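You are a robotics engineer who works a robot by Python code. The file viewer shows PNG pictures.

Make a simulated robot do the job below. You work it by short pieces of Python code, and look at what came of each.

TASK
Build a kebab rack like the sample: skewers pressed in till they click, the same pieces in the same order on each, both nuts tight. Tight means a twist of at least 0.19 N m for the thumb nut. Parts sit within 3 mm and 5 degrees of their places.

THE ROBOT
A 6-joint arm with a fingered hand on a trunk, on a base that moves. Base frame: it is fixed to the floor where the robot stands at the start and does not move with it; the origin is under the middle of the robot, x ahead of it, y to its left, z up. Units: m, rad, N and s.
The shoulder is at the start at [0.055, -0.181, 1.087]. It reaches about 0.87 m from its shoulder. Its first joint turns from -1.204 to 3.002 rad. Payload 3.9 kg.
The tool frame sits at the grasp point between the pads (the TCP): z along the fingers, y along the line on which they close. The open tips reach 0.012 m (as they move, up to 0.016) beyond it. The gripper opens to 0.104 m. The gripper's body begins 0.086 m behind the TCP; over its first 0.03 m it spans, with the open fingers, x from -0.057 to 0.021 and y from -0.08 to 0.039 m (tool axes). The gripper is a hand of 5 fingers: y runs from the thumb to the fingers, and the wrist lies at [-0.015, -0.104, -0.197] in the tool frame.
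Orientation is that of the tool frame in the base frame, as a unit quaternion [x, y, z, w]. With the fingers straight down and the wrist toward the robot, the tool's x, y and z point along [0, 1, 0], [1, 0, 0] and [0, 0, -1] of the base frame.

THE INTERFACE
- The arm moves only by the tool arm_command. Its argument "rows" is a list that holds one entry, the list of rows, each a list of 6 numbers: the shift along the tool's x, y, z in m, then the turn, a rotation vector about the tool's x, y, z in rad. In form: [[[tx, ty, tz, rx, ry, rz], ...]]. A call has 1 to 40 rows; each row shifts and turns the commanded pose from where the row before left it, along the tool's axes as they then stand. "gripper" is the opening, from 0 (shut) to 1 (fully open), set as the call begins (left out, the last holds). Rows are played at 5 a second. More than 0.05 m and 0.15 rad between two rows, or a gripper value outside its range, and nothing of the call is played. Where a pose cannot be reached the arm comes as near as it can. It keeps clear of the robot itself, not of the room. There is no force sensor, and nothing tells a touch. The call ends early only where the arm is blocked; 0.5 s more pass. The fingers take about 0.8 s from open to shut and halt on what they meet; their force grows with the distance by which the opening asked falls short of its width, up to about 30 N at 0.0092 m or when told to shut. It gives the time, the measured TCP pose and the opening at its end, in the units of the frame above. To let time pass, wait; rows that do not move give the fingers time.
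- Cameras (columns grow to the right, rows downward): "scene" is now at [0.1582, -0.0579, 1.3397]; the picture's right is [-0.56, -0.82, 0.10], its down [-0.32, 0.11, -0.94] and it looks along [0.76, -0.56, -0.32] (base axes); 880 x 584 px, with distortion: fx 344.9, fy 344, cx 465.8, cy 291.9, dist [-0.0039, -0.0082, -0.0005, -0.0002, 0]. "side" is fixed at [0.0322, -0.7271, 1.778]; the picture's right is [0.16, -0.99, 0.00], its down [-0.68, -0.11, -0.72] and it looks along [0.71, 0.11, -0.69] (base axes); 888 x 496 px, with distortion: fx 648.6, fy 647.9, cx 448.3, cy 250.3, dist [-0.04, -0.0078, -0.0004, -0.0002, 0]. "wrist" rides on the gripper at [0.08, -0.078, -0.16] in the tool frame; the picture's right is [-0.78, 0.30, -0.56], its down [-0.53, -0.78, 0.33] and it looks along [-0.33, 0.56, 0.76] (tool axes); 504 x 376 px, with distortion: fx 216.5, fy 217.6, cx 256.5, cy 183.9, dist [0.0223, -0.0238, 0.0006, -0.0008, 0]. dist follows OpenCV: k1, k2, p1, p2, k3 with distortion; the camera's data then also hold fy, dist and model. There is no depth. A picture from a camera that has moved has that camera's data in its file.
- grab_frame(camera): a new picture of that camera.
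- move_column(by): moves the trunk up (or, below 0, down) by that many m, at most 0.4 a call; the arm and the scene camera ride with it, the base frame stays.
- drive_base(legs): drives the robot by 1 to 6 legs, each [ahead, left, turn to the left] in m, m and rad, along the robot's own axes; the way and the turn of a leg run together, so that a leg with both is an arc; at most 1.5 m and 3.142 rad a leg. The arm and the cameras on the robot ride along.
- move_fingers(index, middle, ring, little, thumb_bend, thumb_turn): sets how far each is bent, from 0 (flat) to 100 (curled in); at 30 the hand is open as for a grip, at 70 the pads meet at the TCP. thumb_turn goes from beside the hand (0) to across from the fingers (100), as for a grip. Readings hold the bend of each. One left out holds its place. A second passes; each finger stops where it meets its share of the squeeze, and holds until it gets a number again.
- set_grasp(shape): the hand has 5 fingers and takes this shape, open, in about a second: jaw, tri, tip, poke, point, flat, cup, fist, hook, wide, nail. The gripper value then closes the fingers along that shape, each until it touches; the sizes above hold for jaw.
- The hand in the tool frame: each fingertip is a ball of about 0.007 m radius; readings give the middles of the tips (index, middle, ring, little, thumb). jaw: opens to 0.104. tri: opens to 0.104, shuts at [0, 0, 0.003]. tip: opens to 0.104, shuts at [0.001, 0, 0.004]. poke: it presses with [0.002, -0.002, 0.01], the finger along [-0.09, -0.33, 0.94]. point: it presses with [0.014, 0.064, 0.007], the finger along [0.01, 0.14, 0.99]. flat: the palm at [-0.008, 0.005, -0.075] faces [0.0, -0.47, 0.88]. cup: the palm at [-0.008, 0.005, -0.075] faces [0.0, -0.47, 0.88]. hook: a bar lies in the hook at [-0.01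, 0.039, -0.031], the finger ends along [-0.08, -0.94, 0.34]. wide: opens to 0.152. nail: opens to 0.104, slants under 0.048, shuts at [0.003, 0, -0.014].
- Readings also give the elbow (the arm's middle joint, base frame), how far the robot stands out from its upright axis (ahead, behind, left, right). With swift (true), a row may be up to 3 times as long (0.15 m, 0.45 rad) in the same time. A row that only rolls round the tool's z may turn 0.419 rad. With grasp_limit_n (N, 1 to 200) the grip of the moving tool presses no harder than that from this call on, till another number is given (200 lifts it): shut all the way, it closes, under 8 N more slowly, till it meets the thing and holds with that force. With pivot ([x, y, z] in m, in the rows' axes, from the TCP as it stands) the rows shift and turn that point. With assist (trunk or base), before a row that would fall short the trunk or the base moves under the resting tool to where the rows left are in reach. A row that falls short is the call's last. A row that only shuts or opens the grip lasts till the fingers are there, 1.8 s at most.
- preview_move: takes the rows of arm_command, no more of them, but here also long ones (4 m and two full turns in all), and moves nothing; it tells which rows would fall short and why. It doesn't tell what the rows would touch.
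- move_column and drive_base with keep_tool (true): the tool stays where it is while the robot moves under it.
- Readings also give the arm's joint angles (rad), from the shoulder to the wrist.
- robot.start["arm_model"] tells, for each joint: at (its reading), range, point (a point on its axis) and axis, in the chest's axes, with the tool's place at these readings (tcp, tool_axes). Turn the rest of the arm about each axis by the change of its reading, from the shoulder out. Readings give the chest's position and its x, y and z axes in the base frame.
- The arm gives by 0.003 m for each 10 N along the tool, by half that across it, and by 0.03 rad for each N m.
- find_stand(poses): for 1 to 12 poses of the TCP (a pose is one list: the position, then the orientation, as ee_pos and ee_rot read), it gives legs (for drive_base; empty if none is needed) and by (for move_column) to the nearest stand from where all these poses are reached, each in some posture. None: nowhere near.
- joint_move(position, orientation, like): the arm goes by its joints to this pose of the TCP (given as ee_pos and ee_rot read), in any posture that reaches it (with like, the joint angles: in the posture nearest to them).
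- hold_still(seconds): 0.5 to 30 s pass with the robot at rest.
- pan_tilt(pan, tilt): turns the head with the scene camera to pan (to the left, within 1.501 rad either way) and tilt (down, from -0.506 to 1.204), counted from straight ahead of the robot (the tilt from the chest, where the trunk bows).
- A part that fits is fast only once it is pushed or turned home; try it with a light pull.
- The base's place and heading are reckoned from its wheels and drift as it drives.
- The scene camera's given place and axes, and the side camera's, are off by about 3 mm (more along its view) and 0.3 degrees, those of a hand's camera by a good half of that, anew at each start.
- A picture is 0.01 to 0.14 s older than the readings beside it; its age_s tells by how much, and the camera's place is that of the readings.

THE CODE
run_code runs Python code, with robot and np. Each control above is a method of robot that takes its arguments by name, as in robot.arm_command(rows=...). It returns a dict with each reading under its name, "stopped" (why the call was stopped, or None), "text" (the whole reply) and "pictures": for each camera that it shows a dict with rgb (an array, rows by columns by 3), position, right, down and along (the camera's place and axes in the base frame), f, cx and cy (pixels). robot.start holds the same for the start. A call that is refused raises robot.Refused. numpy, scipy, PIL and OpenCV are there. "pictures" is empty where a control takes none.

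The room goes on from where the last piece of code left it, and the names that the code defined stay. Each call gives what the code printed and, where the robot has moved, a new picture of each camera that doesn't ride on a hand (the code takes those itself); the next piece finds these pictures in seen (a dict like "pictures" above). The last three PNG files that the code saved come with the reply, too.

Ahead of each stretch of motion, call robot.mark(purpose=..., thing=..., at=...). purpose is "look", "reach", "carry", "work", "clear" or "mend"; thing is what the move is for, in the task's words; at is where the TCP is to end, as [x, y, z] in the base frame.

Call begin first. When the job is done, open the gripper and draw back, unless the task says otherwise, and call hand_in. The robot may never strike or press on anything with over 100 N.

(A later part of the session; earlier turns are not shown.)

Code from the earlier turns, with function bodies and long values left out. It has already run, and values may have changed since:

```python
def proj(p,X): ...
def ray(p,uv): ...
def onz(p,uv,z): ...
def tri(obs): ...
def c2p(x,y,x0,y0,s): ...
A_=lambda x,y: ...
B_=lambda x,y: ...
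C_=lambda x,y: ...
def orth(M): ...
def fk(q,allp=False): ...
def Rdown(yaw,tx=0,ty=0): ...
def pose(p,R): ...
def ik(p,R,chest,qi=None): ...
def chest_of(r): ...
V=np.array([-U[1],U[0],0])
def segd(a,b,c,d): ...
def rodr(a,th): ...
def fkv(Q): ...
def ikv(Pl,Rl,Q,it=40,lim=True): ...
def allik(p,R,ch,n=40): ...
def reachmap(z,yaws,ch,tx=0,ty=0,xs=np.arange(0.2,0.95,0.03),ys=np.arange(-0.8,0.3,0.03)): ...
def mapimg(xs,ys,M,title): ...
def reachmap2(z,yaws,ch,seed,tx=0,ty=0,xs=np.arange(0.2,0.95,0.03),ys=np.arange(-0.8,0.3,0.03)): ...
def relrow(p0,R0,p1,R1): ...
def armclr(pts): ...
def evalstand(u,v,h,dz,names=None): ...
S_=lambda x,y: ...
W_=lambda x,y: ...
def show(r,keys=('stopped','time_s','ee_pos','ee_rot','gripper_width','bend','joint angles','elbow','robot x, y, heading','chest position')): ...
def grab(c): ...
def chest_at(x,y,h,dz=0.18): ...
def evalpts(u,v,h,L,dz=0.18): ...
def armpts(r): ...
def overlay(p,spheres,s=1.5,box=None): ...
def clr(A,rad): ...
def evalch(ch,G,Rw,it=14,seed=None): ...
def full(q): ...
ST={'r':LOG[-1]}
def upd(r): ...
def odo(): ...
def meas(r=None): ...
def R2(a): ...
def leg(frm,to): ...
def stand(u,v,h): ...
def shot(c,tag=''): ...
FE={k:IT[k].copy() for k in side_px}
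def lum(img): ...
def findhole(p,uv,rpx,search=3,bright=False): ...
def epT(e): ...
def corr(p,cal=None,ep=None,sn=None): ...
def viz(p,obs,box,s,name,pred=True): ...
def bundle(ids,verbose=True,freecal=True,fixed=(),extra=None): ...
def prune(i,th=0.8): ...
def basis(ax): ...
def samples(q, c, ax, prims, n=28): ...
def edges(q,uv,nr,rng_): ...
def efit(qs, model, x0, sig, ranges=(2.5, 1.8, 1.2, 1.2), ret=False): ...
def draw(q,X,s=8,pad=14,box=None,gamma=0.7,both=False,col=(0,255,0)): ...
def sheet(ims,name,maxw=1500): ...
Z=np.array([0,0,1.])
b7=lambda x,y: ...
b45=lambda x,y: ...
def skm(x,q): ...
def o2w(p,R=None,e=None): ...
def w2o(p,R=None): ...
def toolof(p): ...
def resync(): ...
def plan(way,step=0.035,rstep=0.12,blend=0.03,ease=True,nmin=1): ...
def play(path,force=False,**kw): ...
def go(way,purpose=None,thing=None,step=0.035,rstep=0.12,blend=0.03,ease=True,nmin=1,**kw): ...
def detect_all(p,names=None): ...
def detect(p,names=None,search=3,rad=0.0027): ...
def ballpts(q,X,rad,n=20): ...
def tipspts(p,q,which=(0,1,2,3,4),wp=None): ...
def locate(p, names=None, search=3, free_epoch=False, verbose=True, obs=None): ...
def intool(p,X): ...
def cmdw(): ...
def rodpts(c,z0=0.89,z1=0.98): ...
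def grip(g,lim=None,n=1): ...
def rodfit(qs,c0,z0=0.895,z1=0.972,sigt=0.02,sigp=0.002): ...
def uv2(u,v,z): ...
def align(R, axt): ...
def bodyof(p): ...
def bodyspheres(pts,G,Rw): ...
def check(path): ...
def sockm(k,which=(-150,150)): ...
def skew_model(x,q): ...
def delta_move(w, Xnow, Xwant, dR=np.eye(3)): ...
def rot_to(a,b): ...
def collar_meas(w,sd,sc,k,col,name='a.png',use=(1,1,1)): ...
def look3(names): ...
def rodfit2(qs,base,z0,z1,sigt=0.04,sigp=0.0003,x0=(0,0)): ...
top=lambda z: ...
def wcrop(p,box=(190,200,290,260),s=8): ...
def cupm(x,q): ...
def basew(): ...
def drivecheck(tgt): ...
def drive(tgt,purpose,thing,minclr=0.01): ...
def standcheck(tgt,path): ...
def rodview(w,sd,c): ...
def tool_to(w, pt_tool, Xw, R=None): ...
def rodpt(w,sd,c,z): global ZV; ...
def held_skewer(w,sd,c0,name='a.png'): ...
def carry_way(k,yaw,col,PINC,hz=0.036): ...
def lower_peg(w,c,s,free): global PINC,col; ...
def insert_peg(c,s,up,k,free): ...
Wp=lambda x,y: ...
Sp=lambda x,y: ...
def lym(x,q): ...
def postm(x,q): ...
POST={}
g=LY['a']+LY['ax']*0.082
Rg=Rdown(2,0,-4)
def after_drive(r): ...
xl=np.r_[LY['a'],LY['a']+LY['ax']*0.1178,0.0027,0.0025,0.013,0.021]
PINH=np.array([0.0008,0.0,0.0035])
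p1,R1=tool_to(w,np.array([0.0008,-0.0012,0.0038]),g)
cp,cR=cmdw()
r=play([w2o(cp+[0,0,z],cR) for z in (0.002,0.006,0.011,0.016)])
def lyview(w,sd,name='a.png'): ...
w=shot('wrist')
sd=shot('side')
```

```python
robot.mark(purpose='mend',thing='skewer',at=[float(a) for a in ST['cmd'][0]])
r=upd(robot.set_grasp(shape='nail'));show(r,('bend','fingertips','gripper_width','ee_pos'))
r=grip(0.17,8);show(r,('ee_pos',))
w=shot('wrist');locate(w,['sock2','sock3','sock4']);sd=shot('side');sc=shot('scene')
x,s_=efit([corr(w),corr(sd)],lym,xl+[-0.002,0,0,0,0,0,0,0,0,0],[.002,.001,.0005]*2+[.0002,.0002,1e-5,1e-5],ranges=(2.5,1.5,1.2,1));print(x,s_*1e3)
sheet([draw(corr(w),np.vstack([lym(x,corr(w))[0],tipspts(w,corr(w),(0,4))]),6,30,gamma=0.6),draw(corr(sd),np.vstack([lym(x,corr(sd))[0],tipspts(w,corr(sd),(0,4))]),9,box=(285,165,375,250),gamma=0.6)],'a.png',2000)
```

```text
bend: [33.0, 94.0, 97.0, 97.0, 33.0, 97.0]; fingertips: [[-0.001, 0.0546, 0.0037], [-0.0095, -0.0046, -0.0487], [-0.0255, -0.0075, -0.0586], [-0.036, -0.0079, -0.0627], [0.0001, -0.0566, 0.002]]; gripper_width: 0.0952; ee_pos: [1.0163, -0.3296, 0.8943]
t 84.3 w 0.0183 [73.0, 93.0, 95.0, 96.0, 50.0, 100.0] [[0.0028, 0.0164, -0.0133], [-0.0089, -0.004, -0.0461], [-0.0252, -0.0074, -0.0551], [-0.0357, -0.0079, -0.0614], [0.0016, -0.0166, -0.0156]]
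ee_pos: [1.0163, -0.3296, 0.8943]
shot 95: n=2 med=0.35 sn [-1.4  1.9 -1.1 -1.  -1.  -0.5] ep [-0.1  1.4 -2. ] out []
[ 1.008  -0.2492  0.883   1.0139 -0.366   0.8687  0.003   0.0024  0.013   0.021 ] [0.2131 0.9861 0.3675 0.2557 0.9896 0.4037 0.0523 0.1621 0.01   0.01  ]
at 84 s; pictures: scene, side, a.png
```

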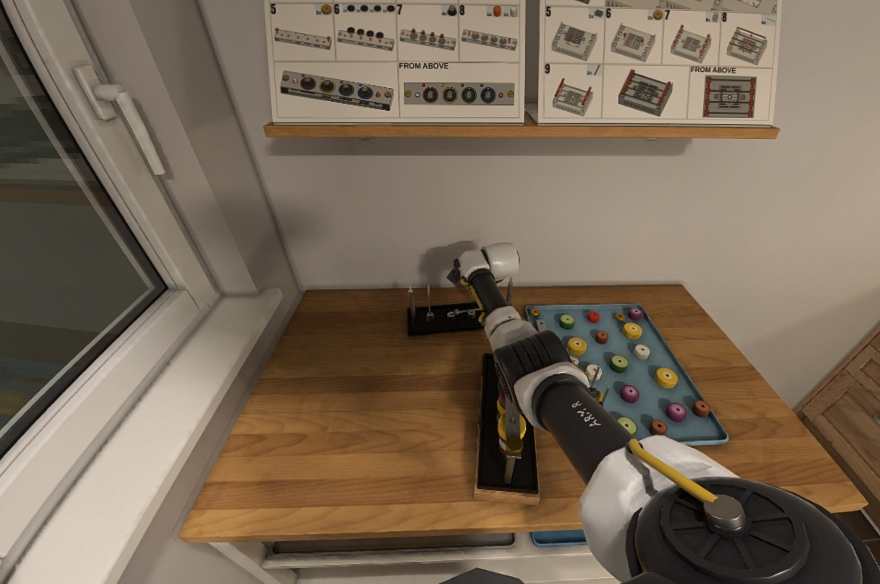

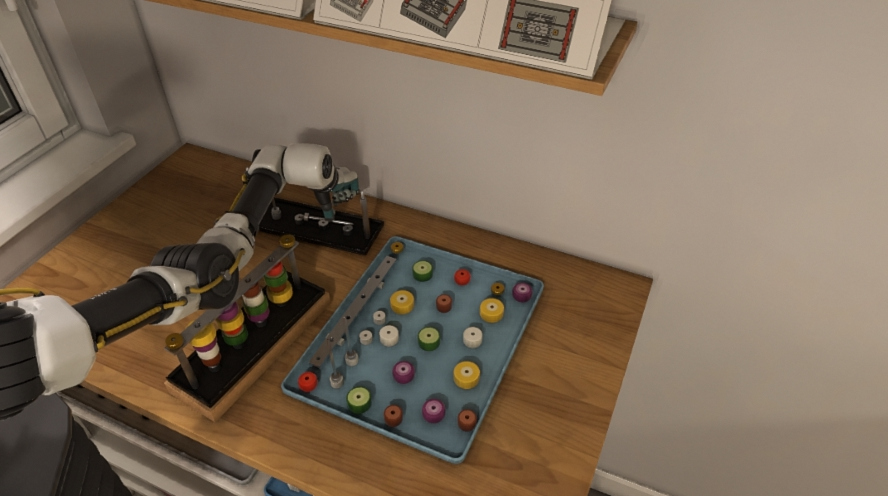

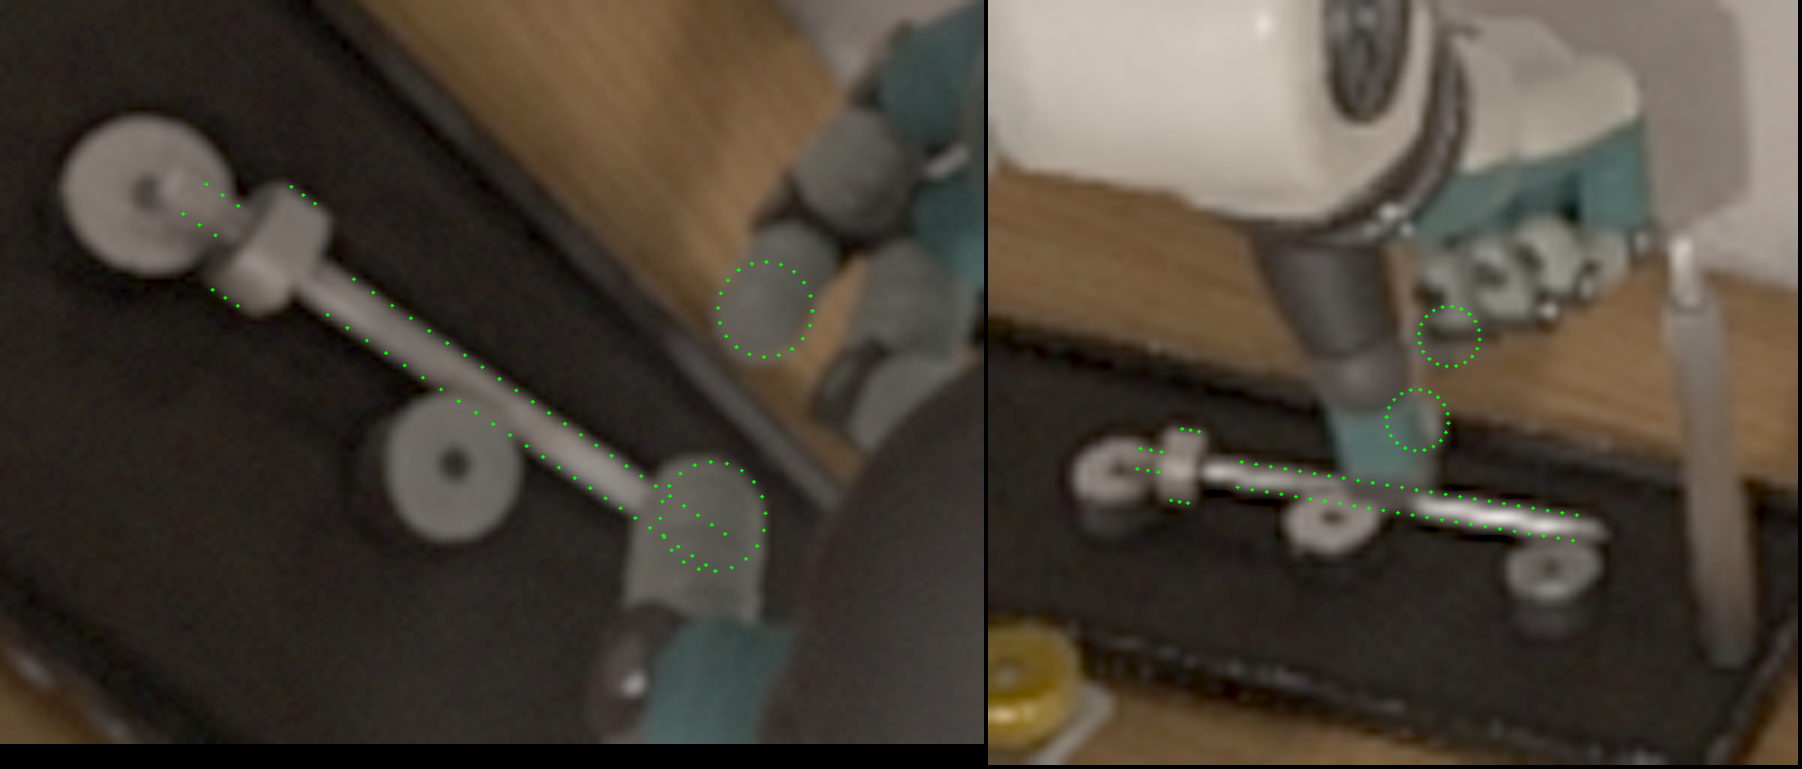

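```python
LY={'a':x[:3].copy(),'ax':(x[3:6]-x[:3])/np.linalg.norm(x[3:6]-x[:3])};xl=x.copy()
g=LY['a']+LY['ax']*0.085;print(g,np.degrees(np.arctan2(LY['ax'][1],LY['ax'][0])))
b=basew()
def standcheck(tgt,path,dz=0.18):
    ch=chest_at(tgt[0],tgt[1],np.degrees(tgt[2]),dz);Q,e,sv,c,m,pw=evalch(ch,[a for a,b in path],[b for a,b in path],25)
    return dict(err=round(float(e.max()),4),sv=round(float(sv.min()),3),clr=round(float(c.min()),3),lim=round(float(m.min()),2))
Rg=Rdown(3,0,-3);lowp=np.r_[g[:2],0.858]
print(check([w2o(lowp+[0,0,z],Rg) for z in (0.02,0.01,0)]))
for dz in (0.18,0.16):
  for h in (33.2,36,39):
    for dv in (0,0.03):
        tg=np.r_[b[:2]+dv*V[:2],np.radians(h-16)]
        print(dz,h,dv,[tuple(standcheck(tg,[(lowp+[0,0,z],Rg)],dz).values())[:3] for z in (0,0.05)],[tuple(standcheck(tg,[(np.r_[FE[k][:2],z],Rdown(15,-4)) for z in (0.925,0.99)],dz).values())[1:3] for k in('sock2','sock3','sock4')])
```

```text
[ 1.0123 -0.3335  0.8727] -87.10647021417579
{'err': 0.0, 'sv': 0.016, 'clr': 0.014, 'lim': 0.36, 'dq': 0.1}
0.18 33.2 0 [(0.0, 0.025, 0.014), (0.0, 0.05, 0.027)] [(0.072, 0.001), (0.069, 0.02), (0.061, 0.047)]
0.18 33.2 0.03 [(0.0, 0.029, 0.014), (0.0, 0.051, 0.025)] [(0.073, -0.004), (0.067, 0.015), (0.058, 0.045)]
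0.18 36 0 [(0.0, 0.039, 0.006), (0.0, 0.057, 0.019)] [(0.076, -0.003), (0.071, 0.019), (0.063, 0.051)]
0.18 36 0.03 [(0.0, 0.041, 0.006), (0.0, 0.057, 0.017)] [(0.076, -0.007), (0.069, 0.02), (0.059, 0.052)]
0.18 39 0 [(0.0, 0.049, -0.003), (0.0, 0.062, 0.014)] [(0.079, -0.003), (0.072, 0.023), (0.063, 0.055)]
0.18 39 0.03 [(0.0, 0.049, -0.003), (0.0, 0.061, 0.014)] [(0.077, -0.005), (0.069, 0.025), (0.058, 0.056)]
0.16 33.2 0 [(0.0, 0.043, -0.005), (0.0, 0.058, 0.008)] [(0.078, -0.017), (0.073, 0.008), (0.065, 0.04)]
0.16 33.2 0.03 [(0.0, 0.045, -0.005), (0.0, 0.058, 0.003)] [(0.078, -0.023), (0.071, 0.003), (0.062, 0.036)]
0.16 36 0 [(0.0, 0.052, -0.014), (0.0, 0.063, 0.004)] [(0.08, -0.019), (0.075, 0.01), (0.066, 0.046)]
0.16 36 0.03 [(0.0, 0.052, -0.014), (0.0, 0.062, -0.001)] [(0.079, -0.023), (0.072, 0.011), (0.062, 0.047)]
0.16 39 0 [(0.0, 0.058, -0.019), (0.0, 0.066, 0.002)] [(0.081, -0.014), (0.073, 0.016), (0.062, 0.051)]
0.16 39 0.03 [(0.0, 0.057, -0.019), (0.0, 0.064, 0.002)] [(0.078, -0.015), (0.067, 0.019), (0.057, 0.053)]
at 84 s; pictures: none, as the robot has not moved
```

```python
def preview(path):
    rows=[];p,R=ST['cmd']
    for a,b_ in path: rows.append(relrow(p,R,a,b_));p,R=a,b_
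    print(robot.preview_move(rows=[rows])['text'].split('\n')[0])
PN=np.array([0.0022,0,-0.0145])
p1,R1=tool_to(w,PN,np.r_[g[:2],0.8668+0.008+0.006],Rg)
preview([w2o(p1,R1),w2o(p1-[0,0,0.012],R1)])
r=go([(p1,R1)],'mend','skewer',step=0.012)
w=shot('wrist');locate(w,['sock2','sock3']);sd=shot('side');sc=shot('scene');show(r,('bend','fingertips','joint angles'))
print('g in tool',intool(w,g)*1e3,'post',intool(w,np.r_[POST['R'][:2],0.99])*1e3)
sheet([draw(corr(w),np.vstack([lym(xl,corr(w))[0],tipspts(w,corr(w),(0,4)),[g]]),6,25,gamma=0.6),draw(corr(sd),np.vstack([lym(xl,corr(sd))[0],tipspts(w,corr(sd),(0,4))]),6,box=(240,150,390,270),gamma=0.6)],'a.png',2000)
```

```text
every row is in reach
t=85.4 rows=4 {'err': 0.0, 'sv': 0.017, 'clr': 0.021, 'lim': 0.37, 'dq': 0.11} world [ 1.0122 -0.3343  0.866 ] err mm [-2.7  1.7  0.5] mrad [-3.  3. -4.] w 0.0182
shot 98: n=2 med=0.15 sn [-1.9  0.9 -1.6 -0.6 -1.6 -0.2] ep [-0.1  1.4 -2. ] out []
bend: [72.0, 93.0, 95.0, 96.0, 50.0, 100.0]; fingertips: [[0.0028, 0.0164, -0.0133], [-0.0089, -0.004, -0.0461], [-0.0252, -0.0074, -0.0551], [-0.0357, -0.0079, -0.0614], [0.0016, -0.0166, -0.0156]]; joint angles: [0.939, 0.394, 0.0, 0.546, 0.239, -0.859, -0.108]
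g in tool [ 2.4389 -0.6523 -7.1201] post [ -73.1624  -34.7485 -120.1345]
at 85 s; pictures: scene, side, a.png
```

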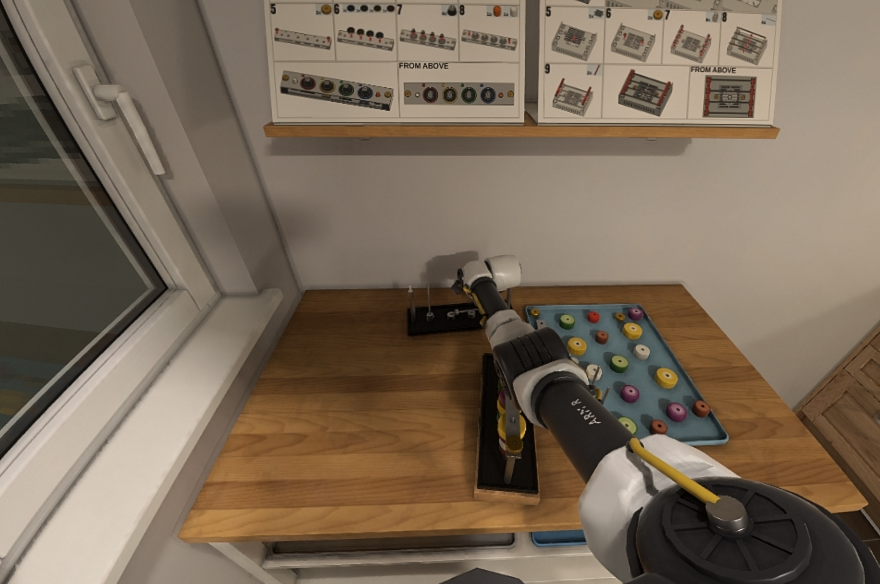

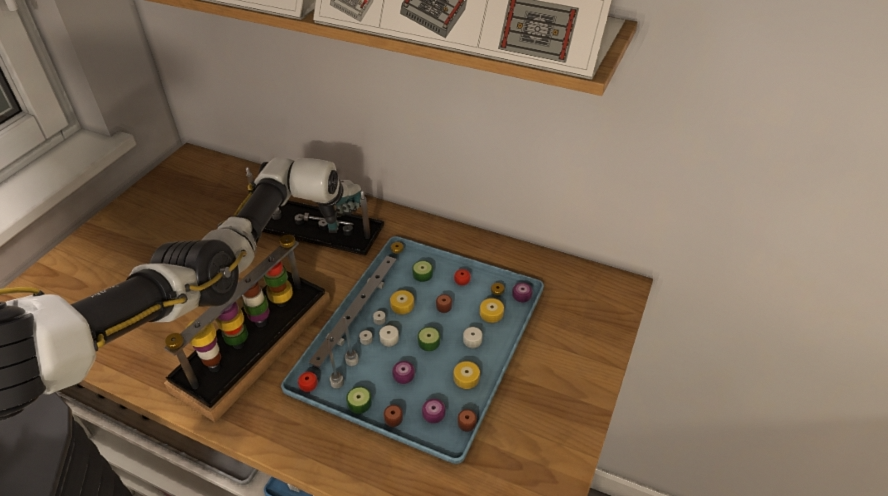

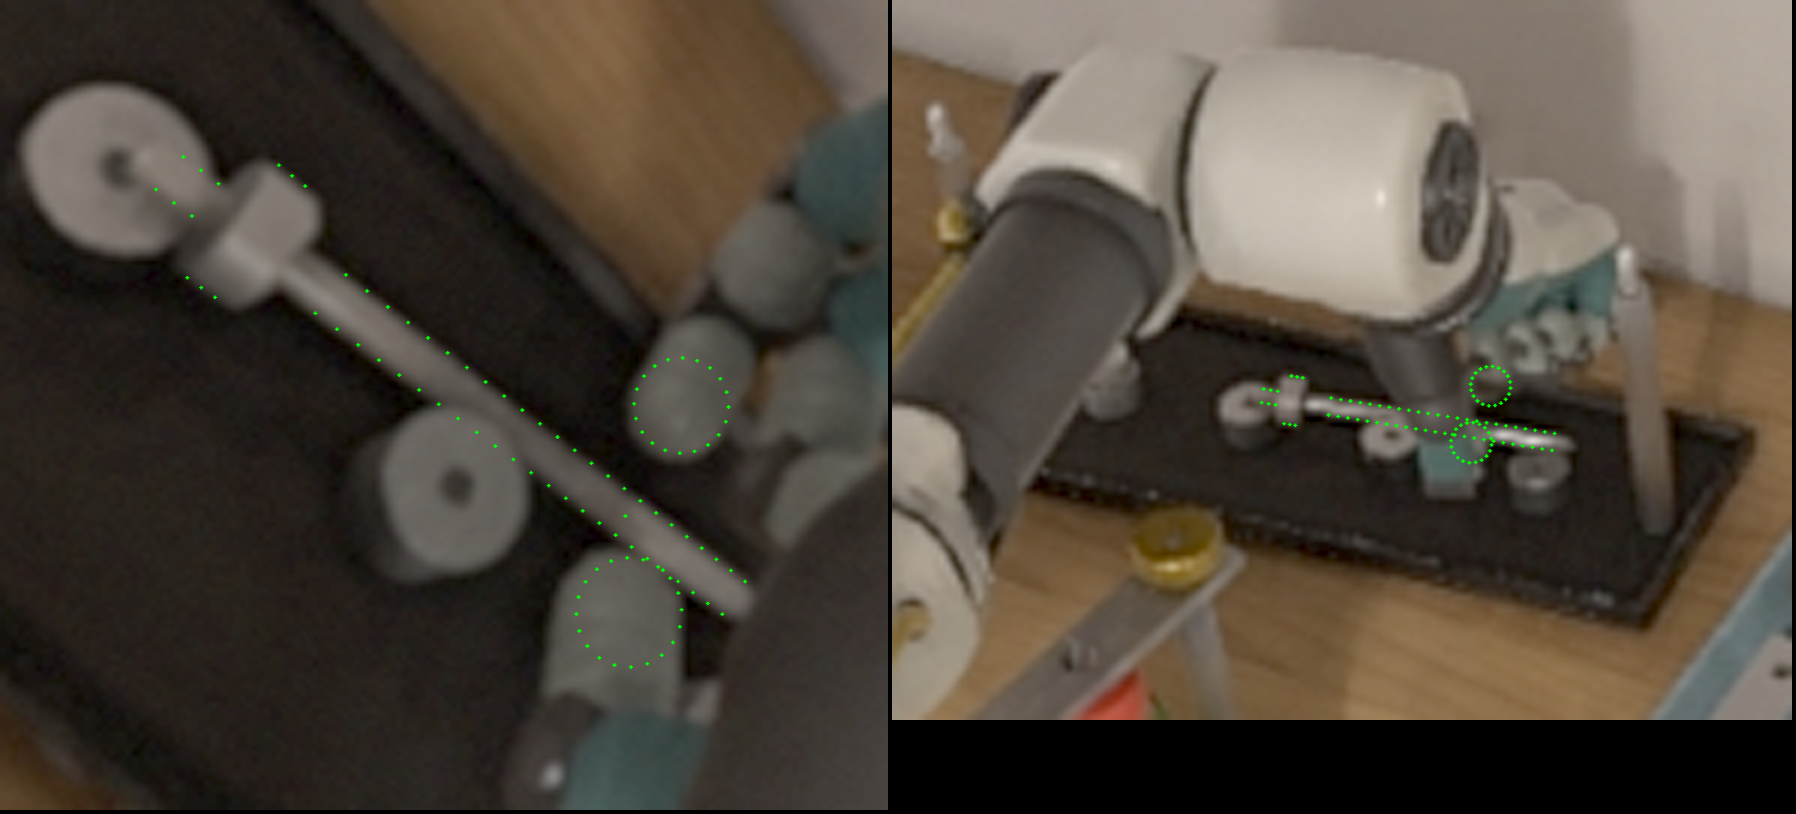

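```python
cp,cR=cmdw();d=toolof(w)[1]@np.array([0,-0.0005,0])
robot.mark(purpose='mend',thing='skewer',at=[float(a) for a in w2o(cp+d-[0,0,0.0085])])
r=play([w2o(cp+d+[0,0,z],cR) for z in (-0.003,-0.006,-0.0085)],force=True)
w=shot('wrist');locate(w,['sock2','sock3']);sd=shot('side');show(r,('bend','fingertips','joint angles'))
print('g in tool',intool(w,g)*1e3,toolof(w)[0])
sheet([draw(corr(w),np.vstack([lym(xl,corr(w))[0],tipspts(w,corr(w),(0,4)),[g]]),6,25,gamma=0.6),draw(corr(sd),np.vstack([lym(xl,corr(sd))[0],tipspts(w,corr(sd),(0,4))]),6,box=(240,150,390,270),gamma=0.6)],'a.png',2000)
```

```text
t=86.5 rows=3 {'err': 0.0, 'sv': 0.0, 'clr': 0.013, 'lim': 0.2, 'dq': 0.15} world [ 1.0137 -0.335   0.8612] err mm [-0.7  1.   4.2] mrad [-3. -8. -3.] w 0.0185
shot 101: n=2 med=0.10 sn [-0.5  1.9 -0.5 -1.3 -0.4 -0.4] ep [-0.1  1.4 -2. ] out []
bend: [73.0, 93.0, 95.0, 96.0, 50.0, 100.0]; fingertips: [[0.0032, 0.015, -0.0148], [-0.0089, -0.004, -0.0461], [-0.0252, -0.0074, -0.0551], [-0.0357, -0.0079, -0.0614], [0.0016, -0.0166, -0.0156]]; joint angles: [0.96, 0.393, 0.0, 0.483, 0.244, -0.806, -0.126]
g in tool [  1.9966  -1.2529 -11.0392] [ 1.0138 -0.3361  0.8618]
at 86 s; pictures: scene, side, a.png
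```

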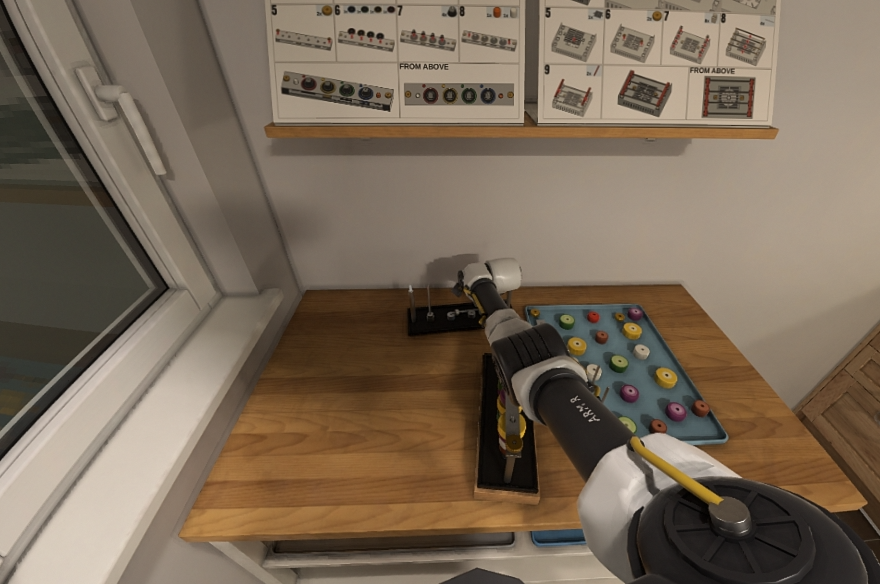

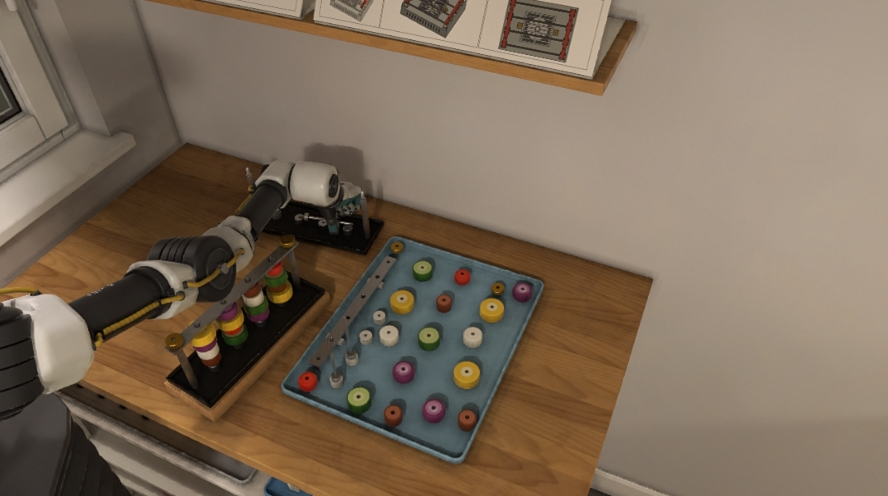

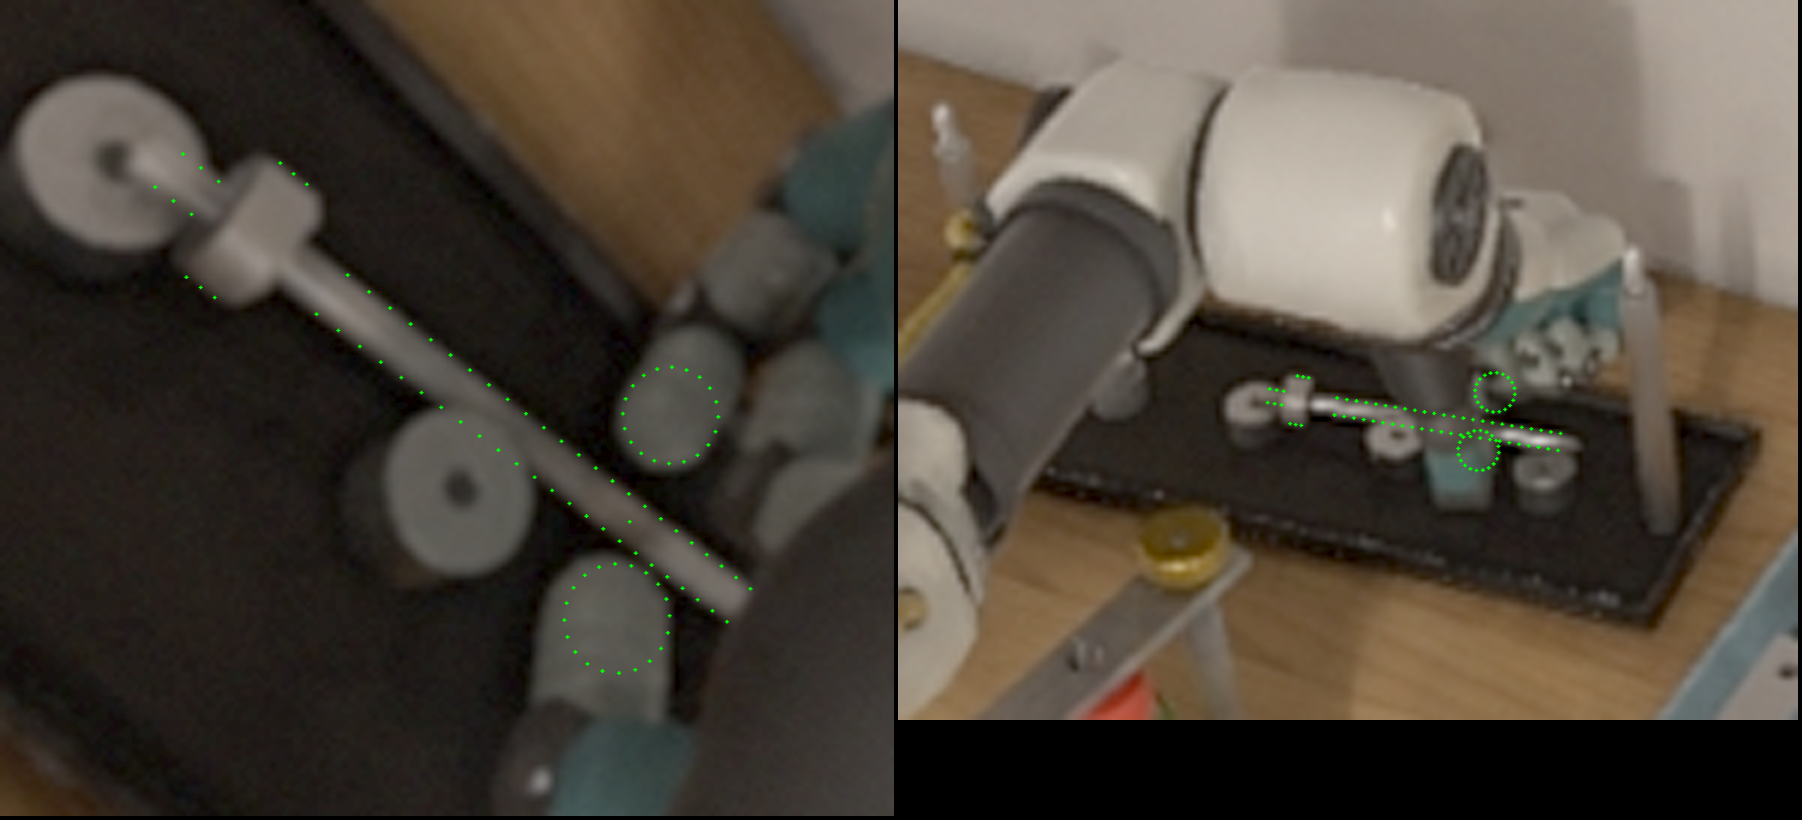

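```python
r=grip(0,5)
w0=shot('wrist');locate(w0,['sock2','sock3']);sd0=shot('side')
cp,cR=cmdw();robot.mark(purpose='mend',thing='skewer',at=[float(a) for a in w2o(cp+[0,0,0.02])])
r=play([w2o(cp+[0,0,z],cR) for z in (0.004,0.012,0.02)],force=True)
w=shot('wrist');locate(w,['sock2','sock3']);sd=shot('side');show(r,('bend','fingertips'))
sheet([wcrop(w0,(130,130,300,270),5),wcrop(w,(130,130,300,270),5),draw(corr(sd),[[0,0,0]],8,box=(270,170,375,250),gamma=0.6)],'a.png',1800)
```

```text
t 88.2 w 0.0038 [76.0, 97.0, 99.0, 100.0, 100.0, 100.0] [[0.0037, 0.0061, -0.0148], [-0.0087, -0.004, -0.0538], [-0.0247, -0.0072, -0.0606], [-0.0356, -0.0068, -0.0664], [0.0023, -0.0115, -0.0157]]
shot 103: n=2 med=0.24 sn [-1.2  1.4 -0.8 -1.1 -0.9  0. ] ep [-0.1  1.4 -2. ] out []
t=89.2 rows=3 {'err': 0.0, 'sv': 0.013, 'clr': 0.017, 'lim': 0.34, 'dq': 0.11} world [ 1.0113 -0.3339  0.8782] err mm [-3.1  2.1  1.2] mrad [-3.  3. -4.] w 0.0017
shot 105: n=2 med=0.09 sn [-2.1  0.2 -1.  -0.2 -1.4  0.1] ep [-0.1  1.4 -2. ] out []
bend: [76.0, 97.0, 99.0, 100.0, 50.0, 100.0]; fingertips: [[0.0037, 0.005, -0.0143], [-0.008, -0.0025, -0.0543], [-0.0256, -0.0063, -0.0611], [-0.0356, -0.0068, -0.0664], [0.0031, -0.0104, -0.0147]]
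at 89 s; pictures: scene, side, a.png
```

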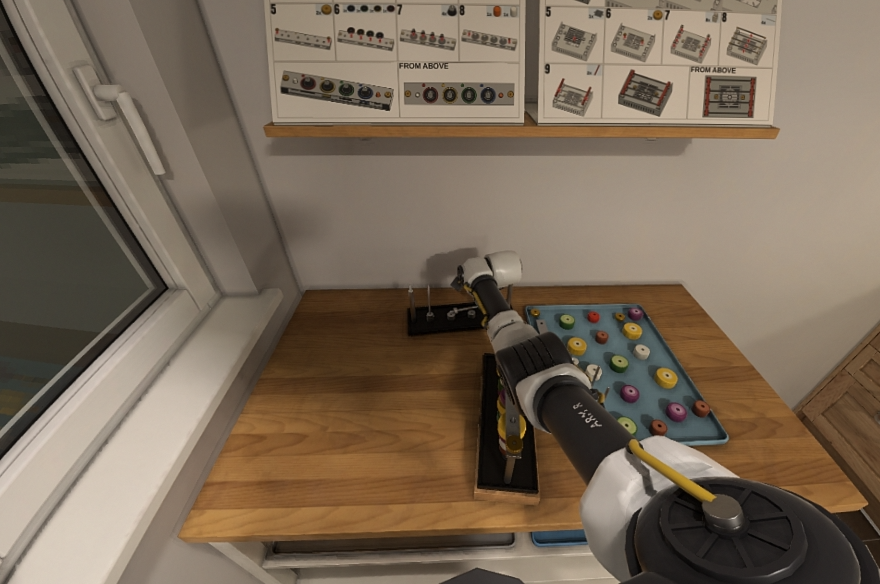

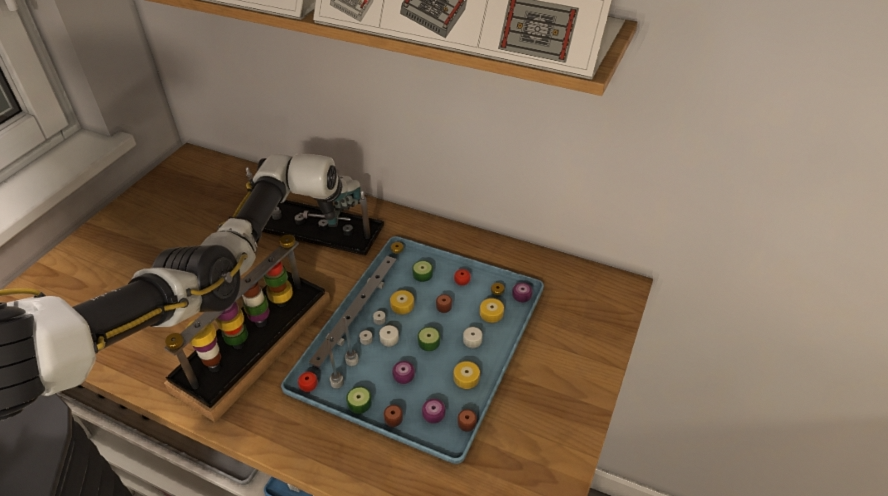

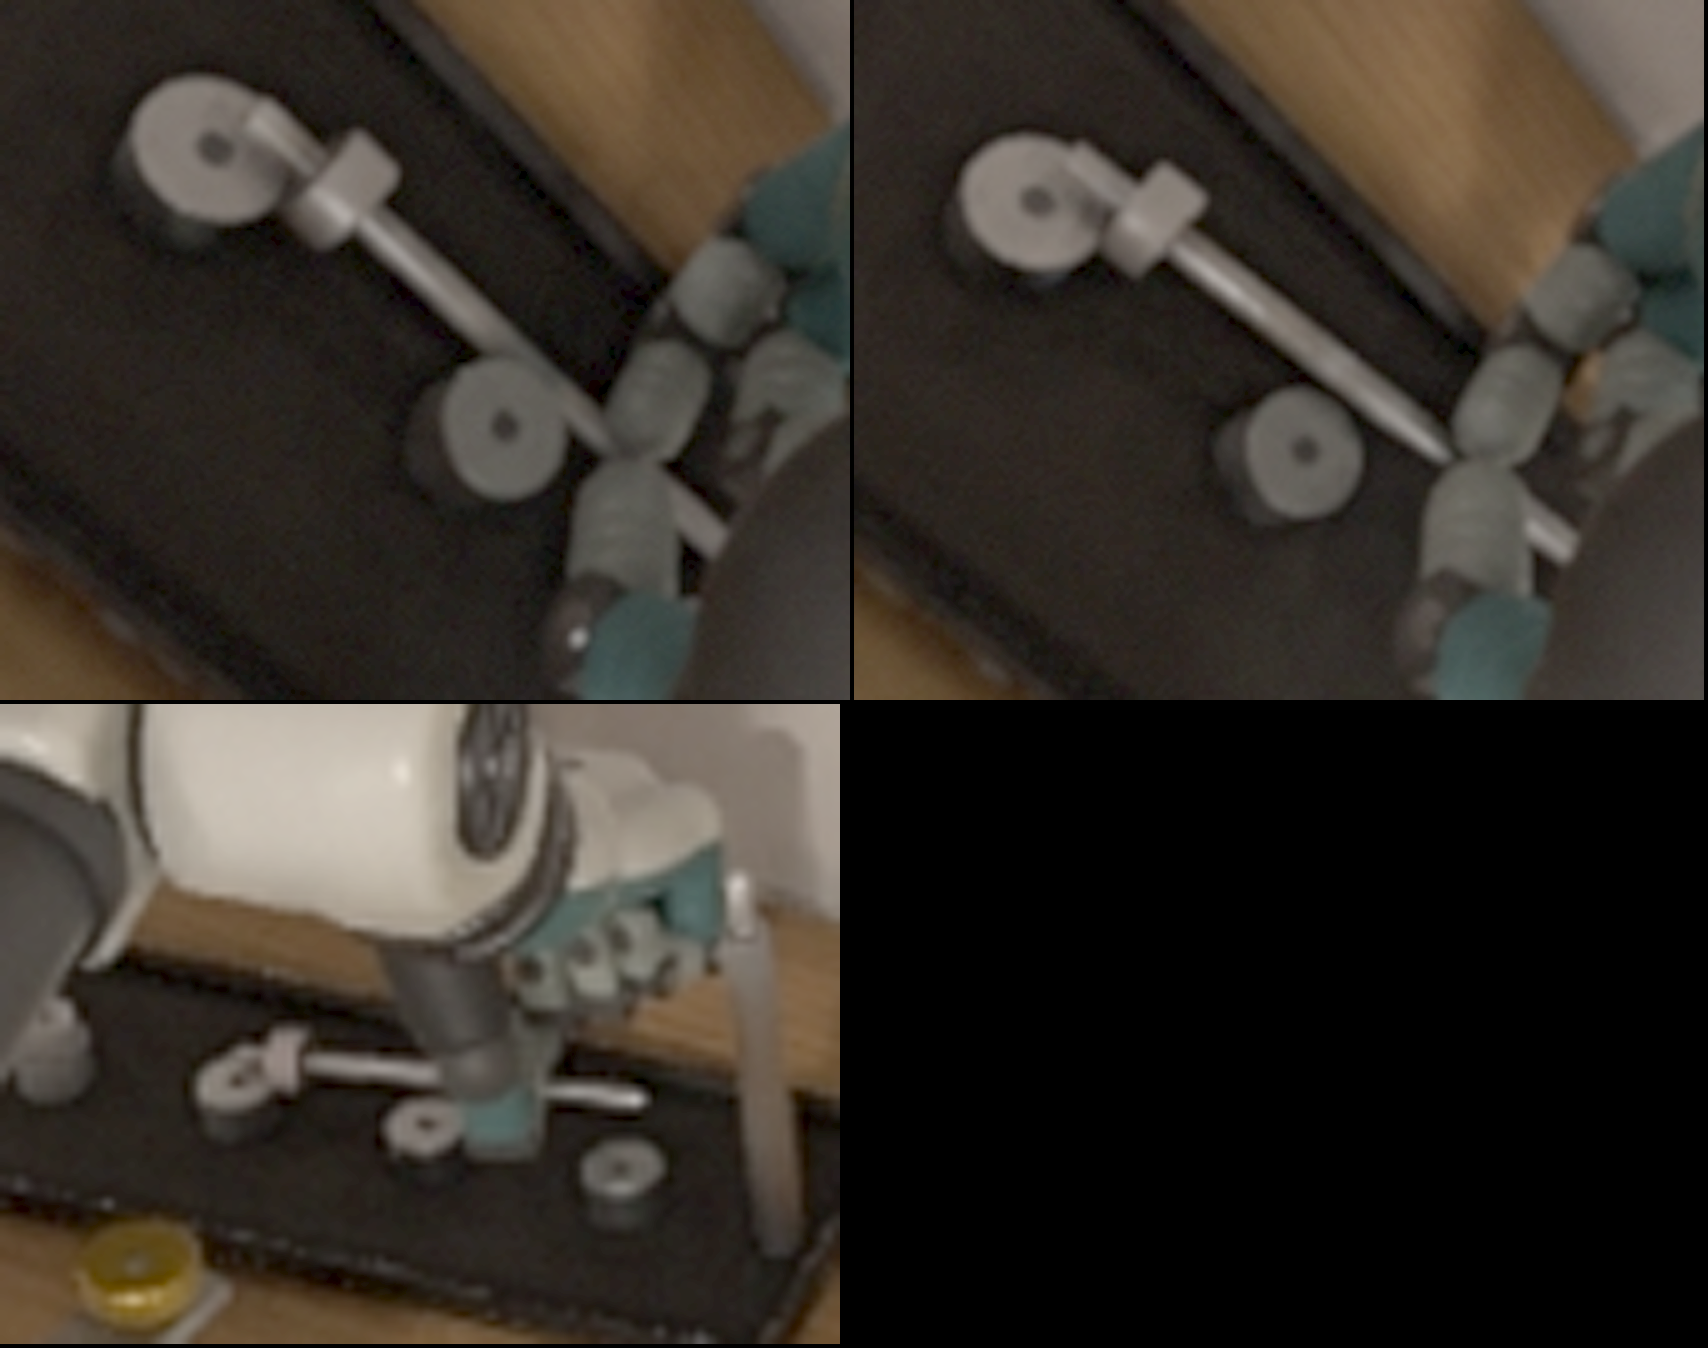

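```python
def lyfit(w,sd,peg0,ax0,t1=0.07,name='a.png'):
    def m(x,q):
        a=x[:3];ax=x[3:6]/np.linalg.norm(x[3:6])
        return samples(q,a,ax,[('s',0.028,t1,0.0028,16),('s',0.002,0.009,0.0027,3),('s',0.0135,0.0185,0.0085,3),('c',0.020,0.0085,(-60,60)),('c',0.012,0.0085,(-60,60)),('c',0.0,0.0027,(-40,40))],n=24)
    qs=[corr(w),corr(sd)];x,s_=efit(qs,m,np.r_[peg0,ax0],[.002]*3+[.03]*3,ranges=(2.5,1.8,1.2,1))
    a=x[:3];ax=x[3:6]/np.linalg.norm(x[3:6])
    sheet([draw(q,np.vstack([m(x,q)[0],[a+ax*0.115]]),s,10,gamma=0.6) for q,s in zip(qs,(8,12))],name,2000)
    print('peg',a,'axis',ax,'elev',np.degrees(np.arcsin(ax[2])).round(1),'| tool: peg',(intool(w,a)*1e3).round(1),'axis',ax@toolof(w)[1]);return a,ax
pg,e=tri([(corr(w),c2p(1073-854,153,130,130,5)),(corr(sd),c2p(235,1052-704,270,170,8))]);print(pg,e)
ft=np.array(w['read']['fingertips']);tp,tR=toolof(w);pn=tp+tR@((ft[0]+ft[4])/2+[0,0,0.003]);print(pn)
a,ax=lyfit(w,sd,pg,(pn-pg)/np.linalg.norm(pn-pg))
t=(pn-a)@ax;print('t',t,'rod at pinch in tool',intool(w,a+ax*t)*1e3)
```

```text
[ 1.0128 -0.2497  0.8851] [array([-1.13,  0.22]), array([ 0.29, -0.25])]
[ 1.009  -0.3316  0.8885]
peg [ 1.0143 -0.2489  0.8828] axis [-0.0768 -0.9955  0.0559] elev 3.2 | tool: peg [ 85.9   6.2 -10.7] axis [-0.9927 -0.1208  0.0026]
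t 0.08301950851647068 rod at pinch in tool [  3.5362  -3.7975 -10.4912]
at 89 s; pictures: a.png
```

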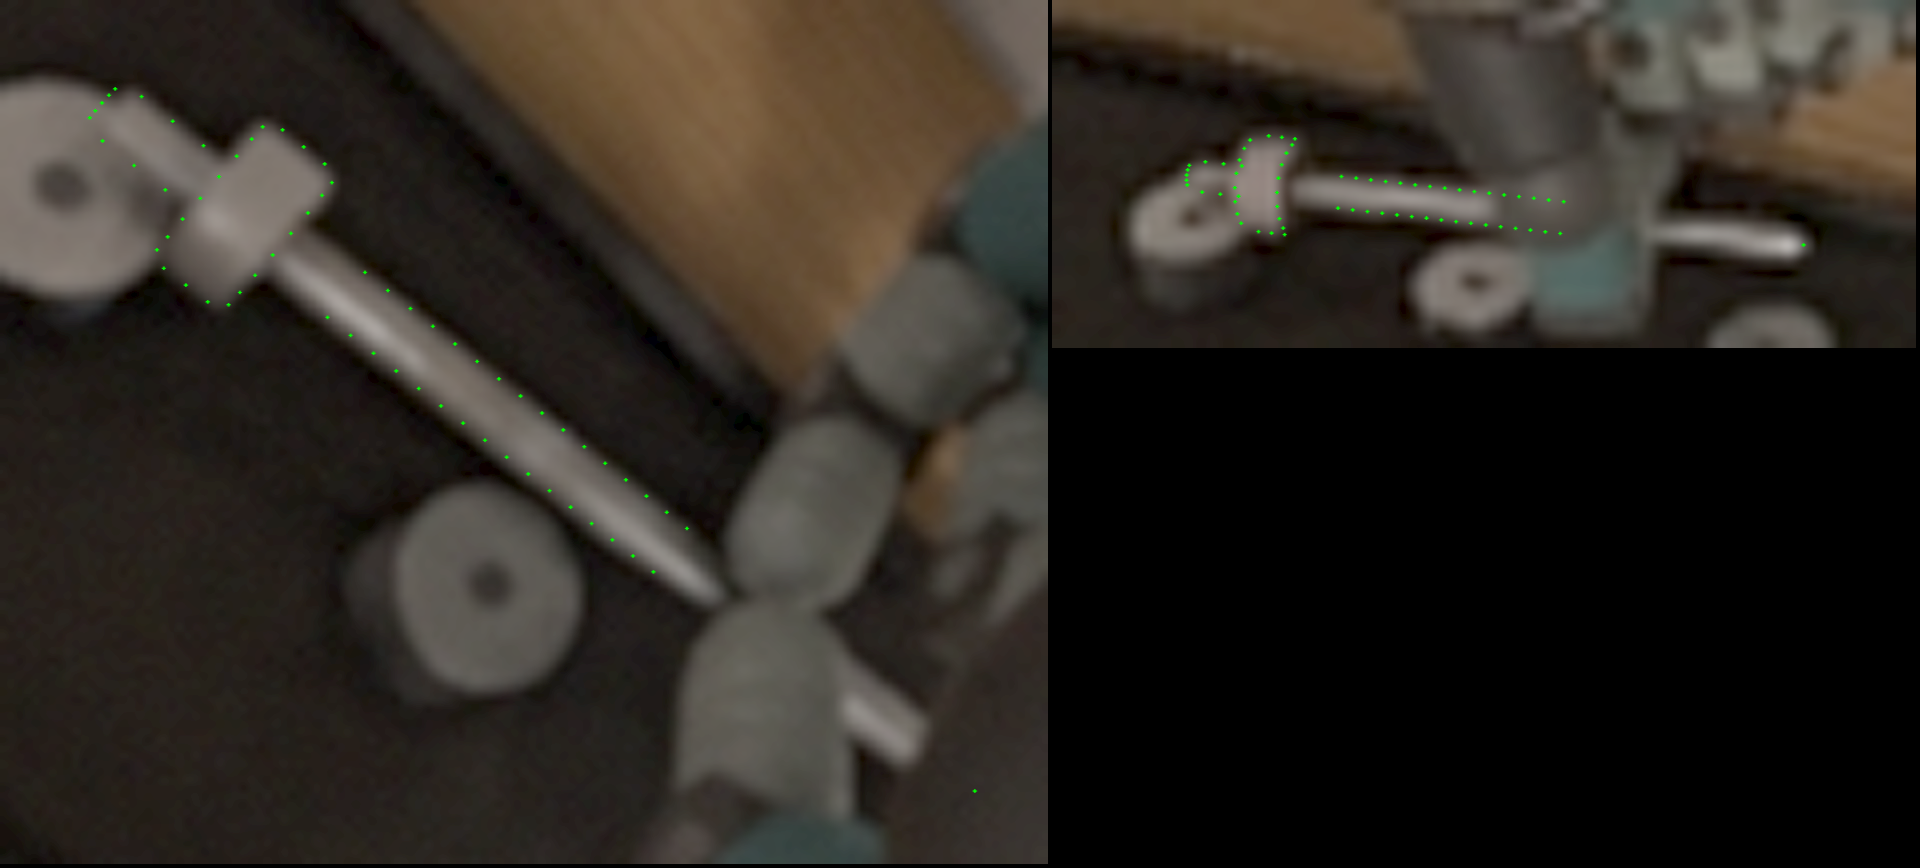

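```python
cp,cR=cmdw();hd=-np.r_[ax[:2],0]/np.linalg.norm(ax[:2]);L_=0.083;th0=np.radians(3.2)
def arc(th): return cp+hd*L_*(np.cos(th0)-np.cos(th))+Z*L_*(np.sin(th)-np.sin(th0))
robot.mark(purpose='mend',thing='skewer',at=[float(a_) for a_ in w2o(arc(np.radians(18)))])
r=play([w2o(arc(np.radians(t_)),cR) for t_ in (6,10,14,18)],force=True)
w=shot('wrist');locate(w,['sock2','sock3','sock4']);sd=shot('side');show(r,('bend','fingertips'))
sheet([wcrop(w,(130,130,300,270),6),draw(corr(sd),[[0,0,0]],9,box=(270,165,375,250),gamma=0.6)],'b.png',2000)
```

```text
t=90.5 rows=4 {'err': 0.0, 'sv': 0.032, 'clr': 0.029, 'lim': 0.52, 'dq': 0.07} world [ 1.0123 -0.3315  0.8989] err mm [-2.4  0.6  0.9] mrad [-3.  3. -4.] w 0.0017
shot 107: n=2 med=0.17 sn [-2.4  2.2 -1.5 -1.3 -1.6 -0.3] ep [-0.1  1.4 -2. ] out []
bend: [76.0, 97.0, 99.0, 100.0, 50.0, 100.0]; fingertips: [[0.0037, 0.005, -0.0143], [-0.008, -0.0025, -0.0543], [-0.0256, -0.0063, -0.0611], [-0.0356, -0.0068, -0.0664], [0.0027, -0.0101, -0.0166]]
at 90 s; pictures: scene, side, b.png
```

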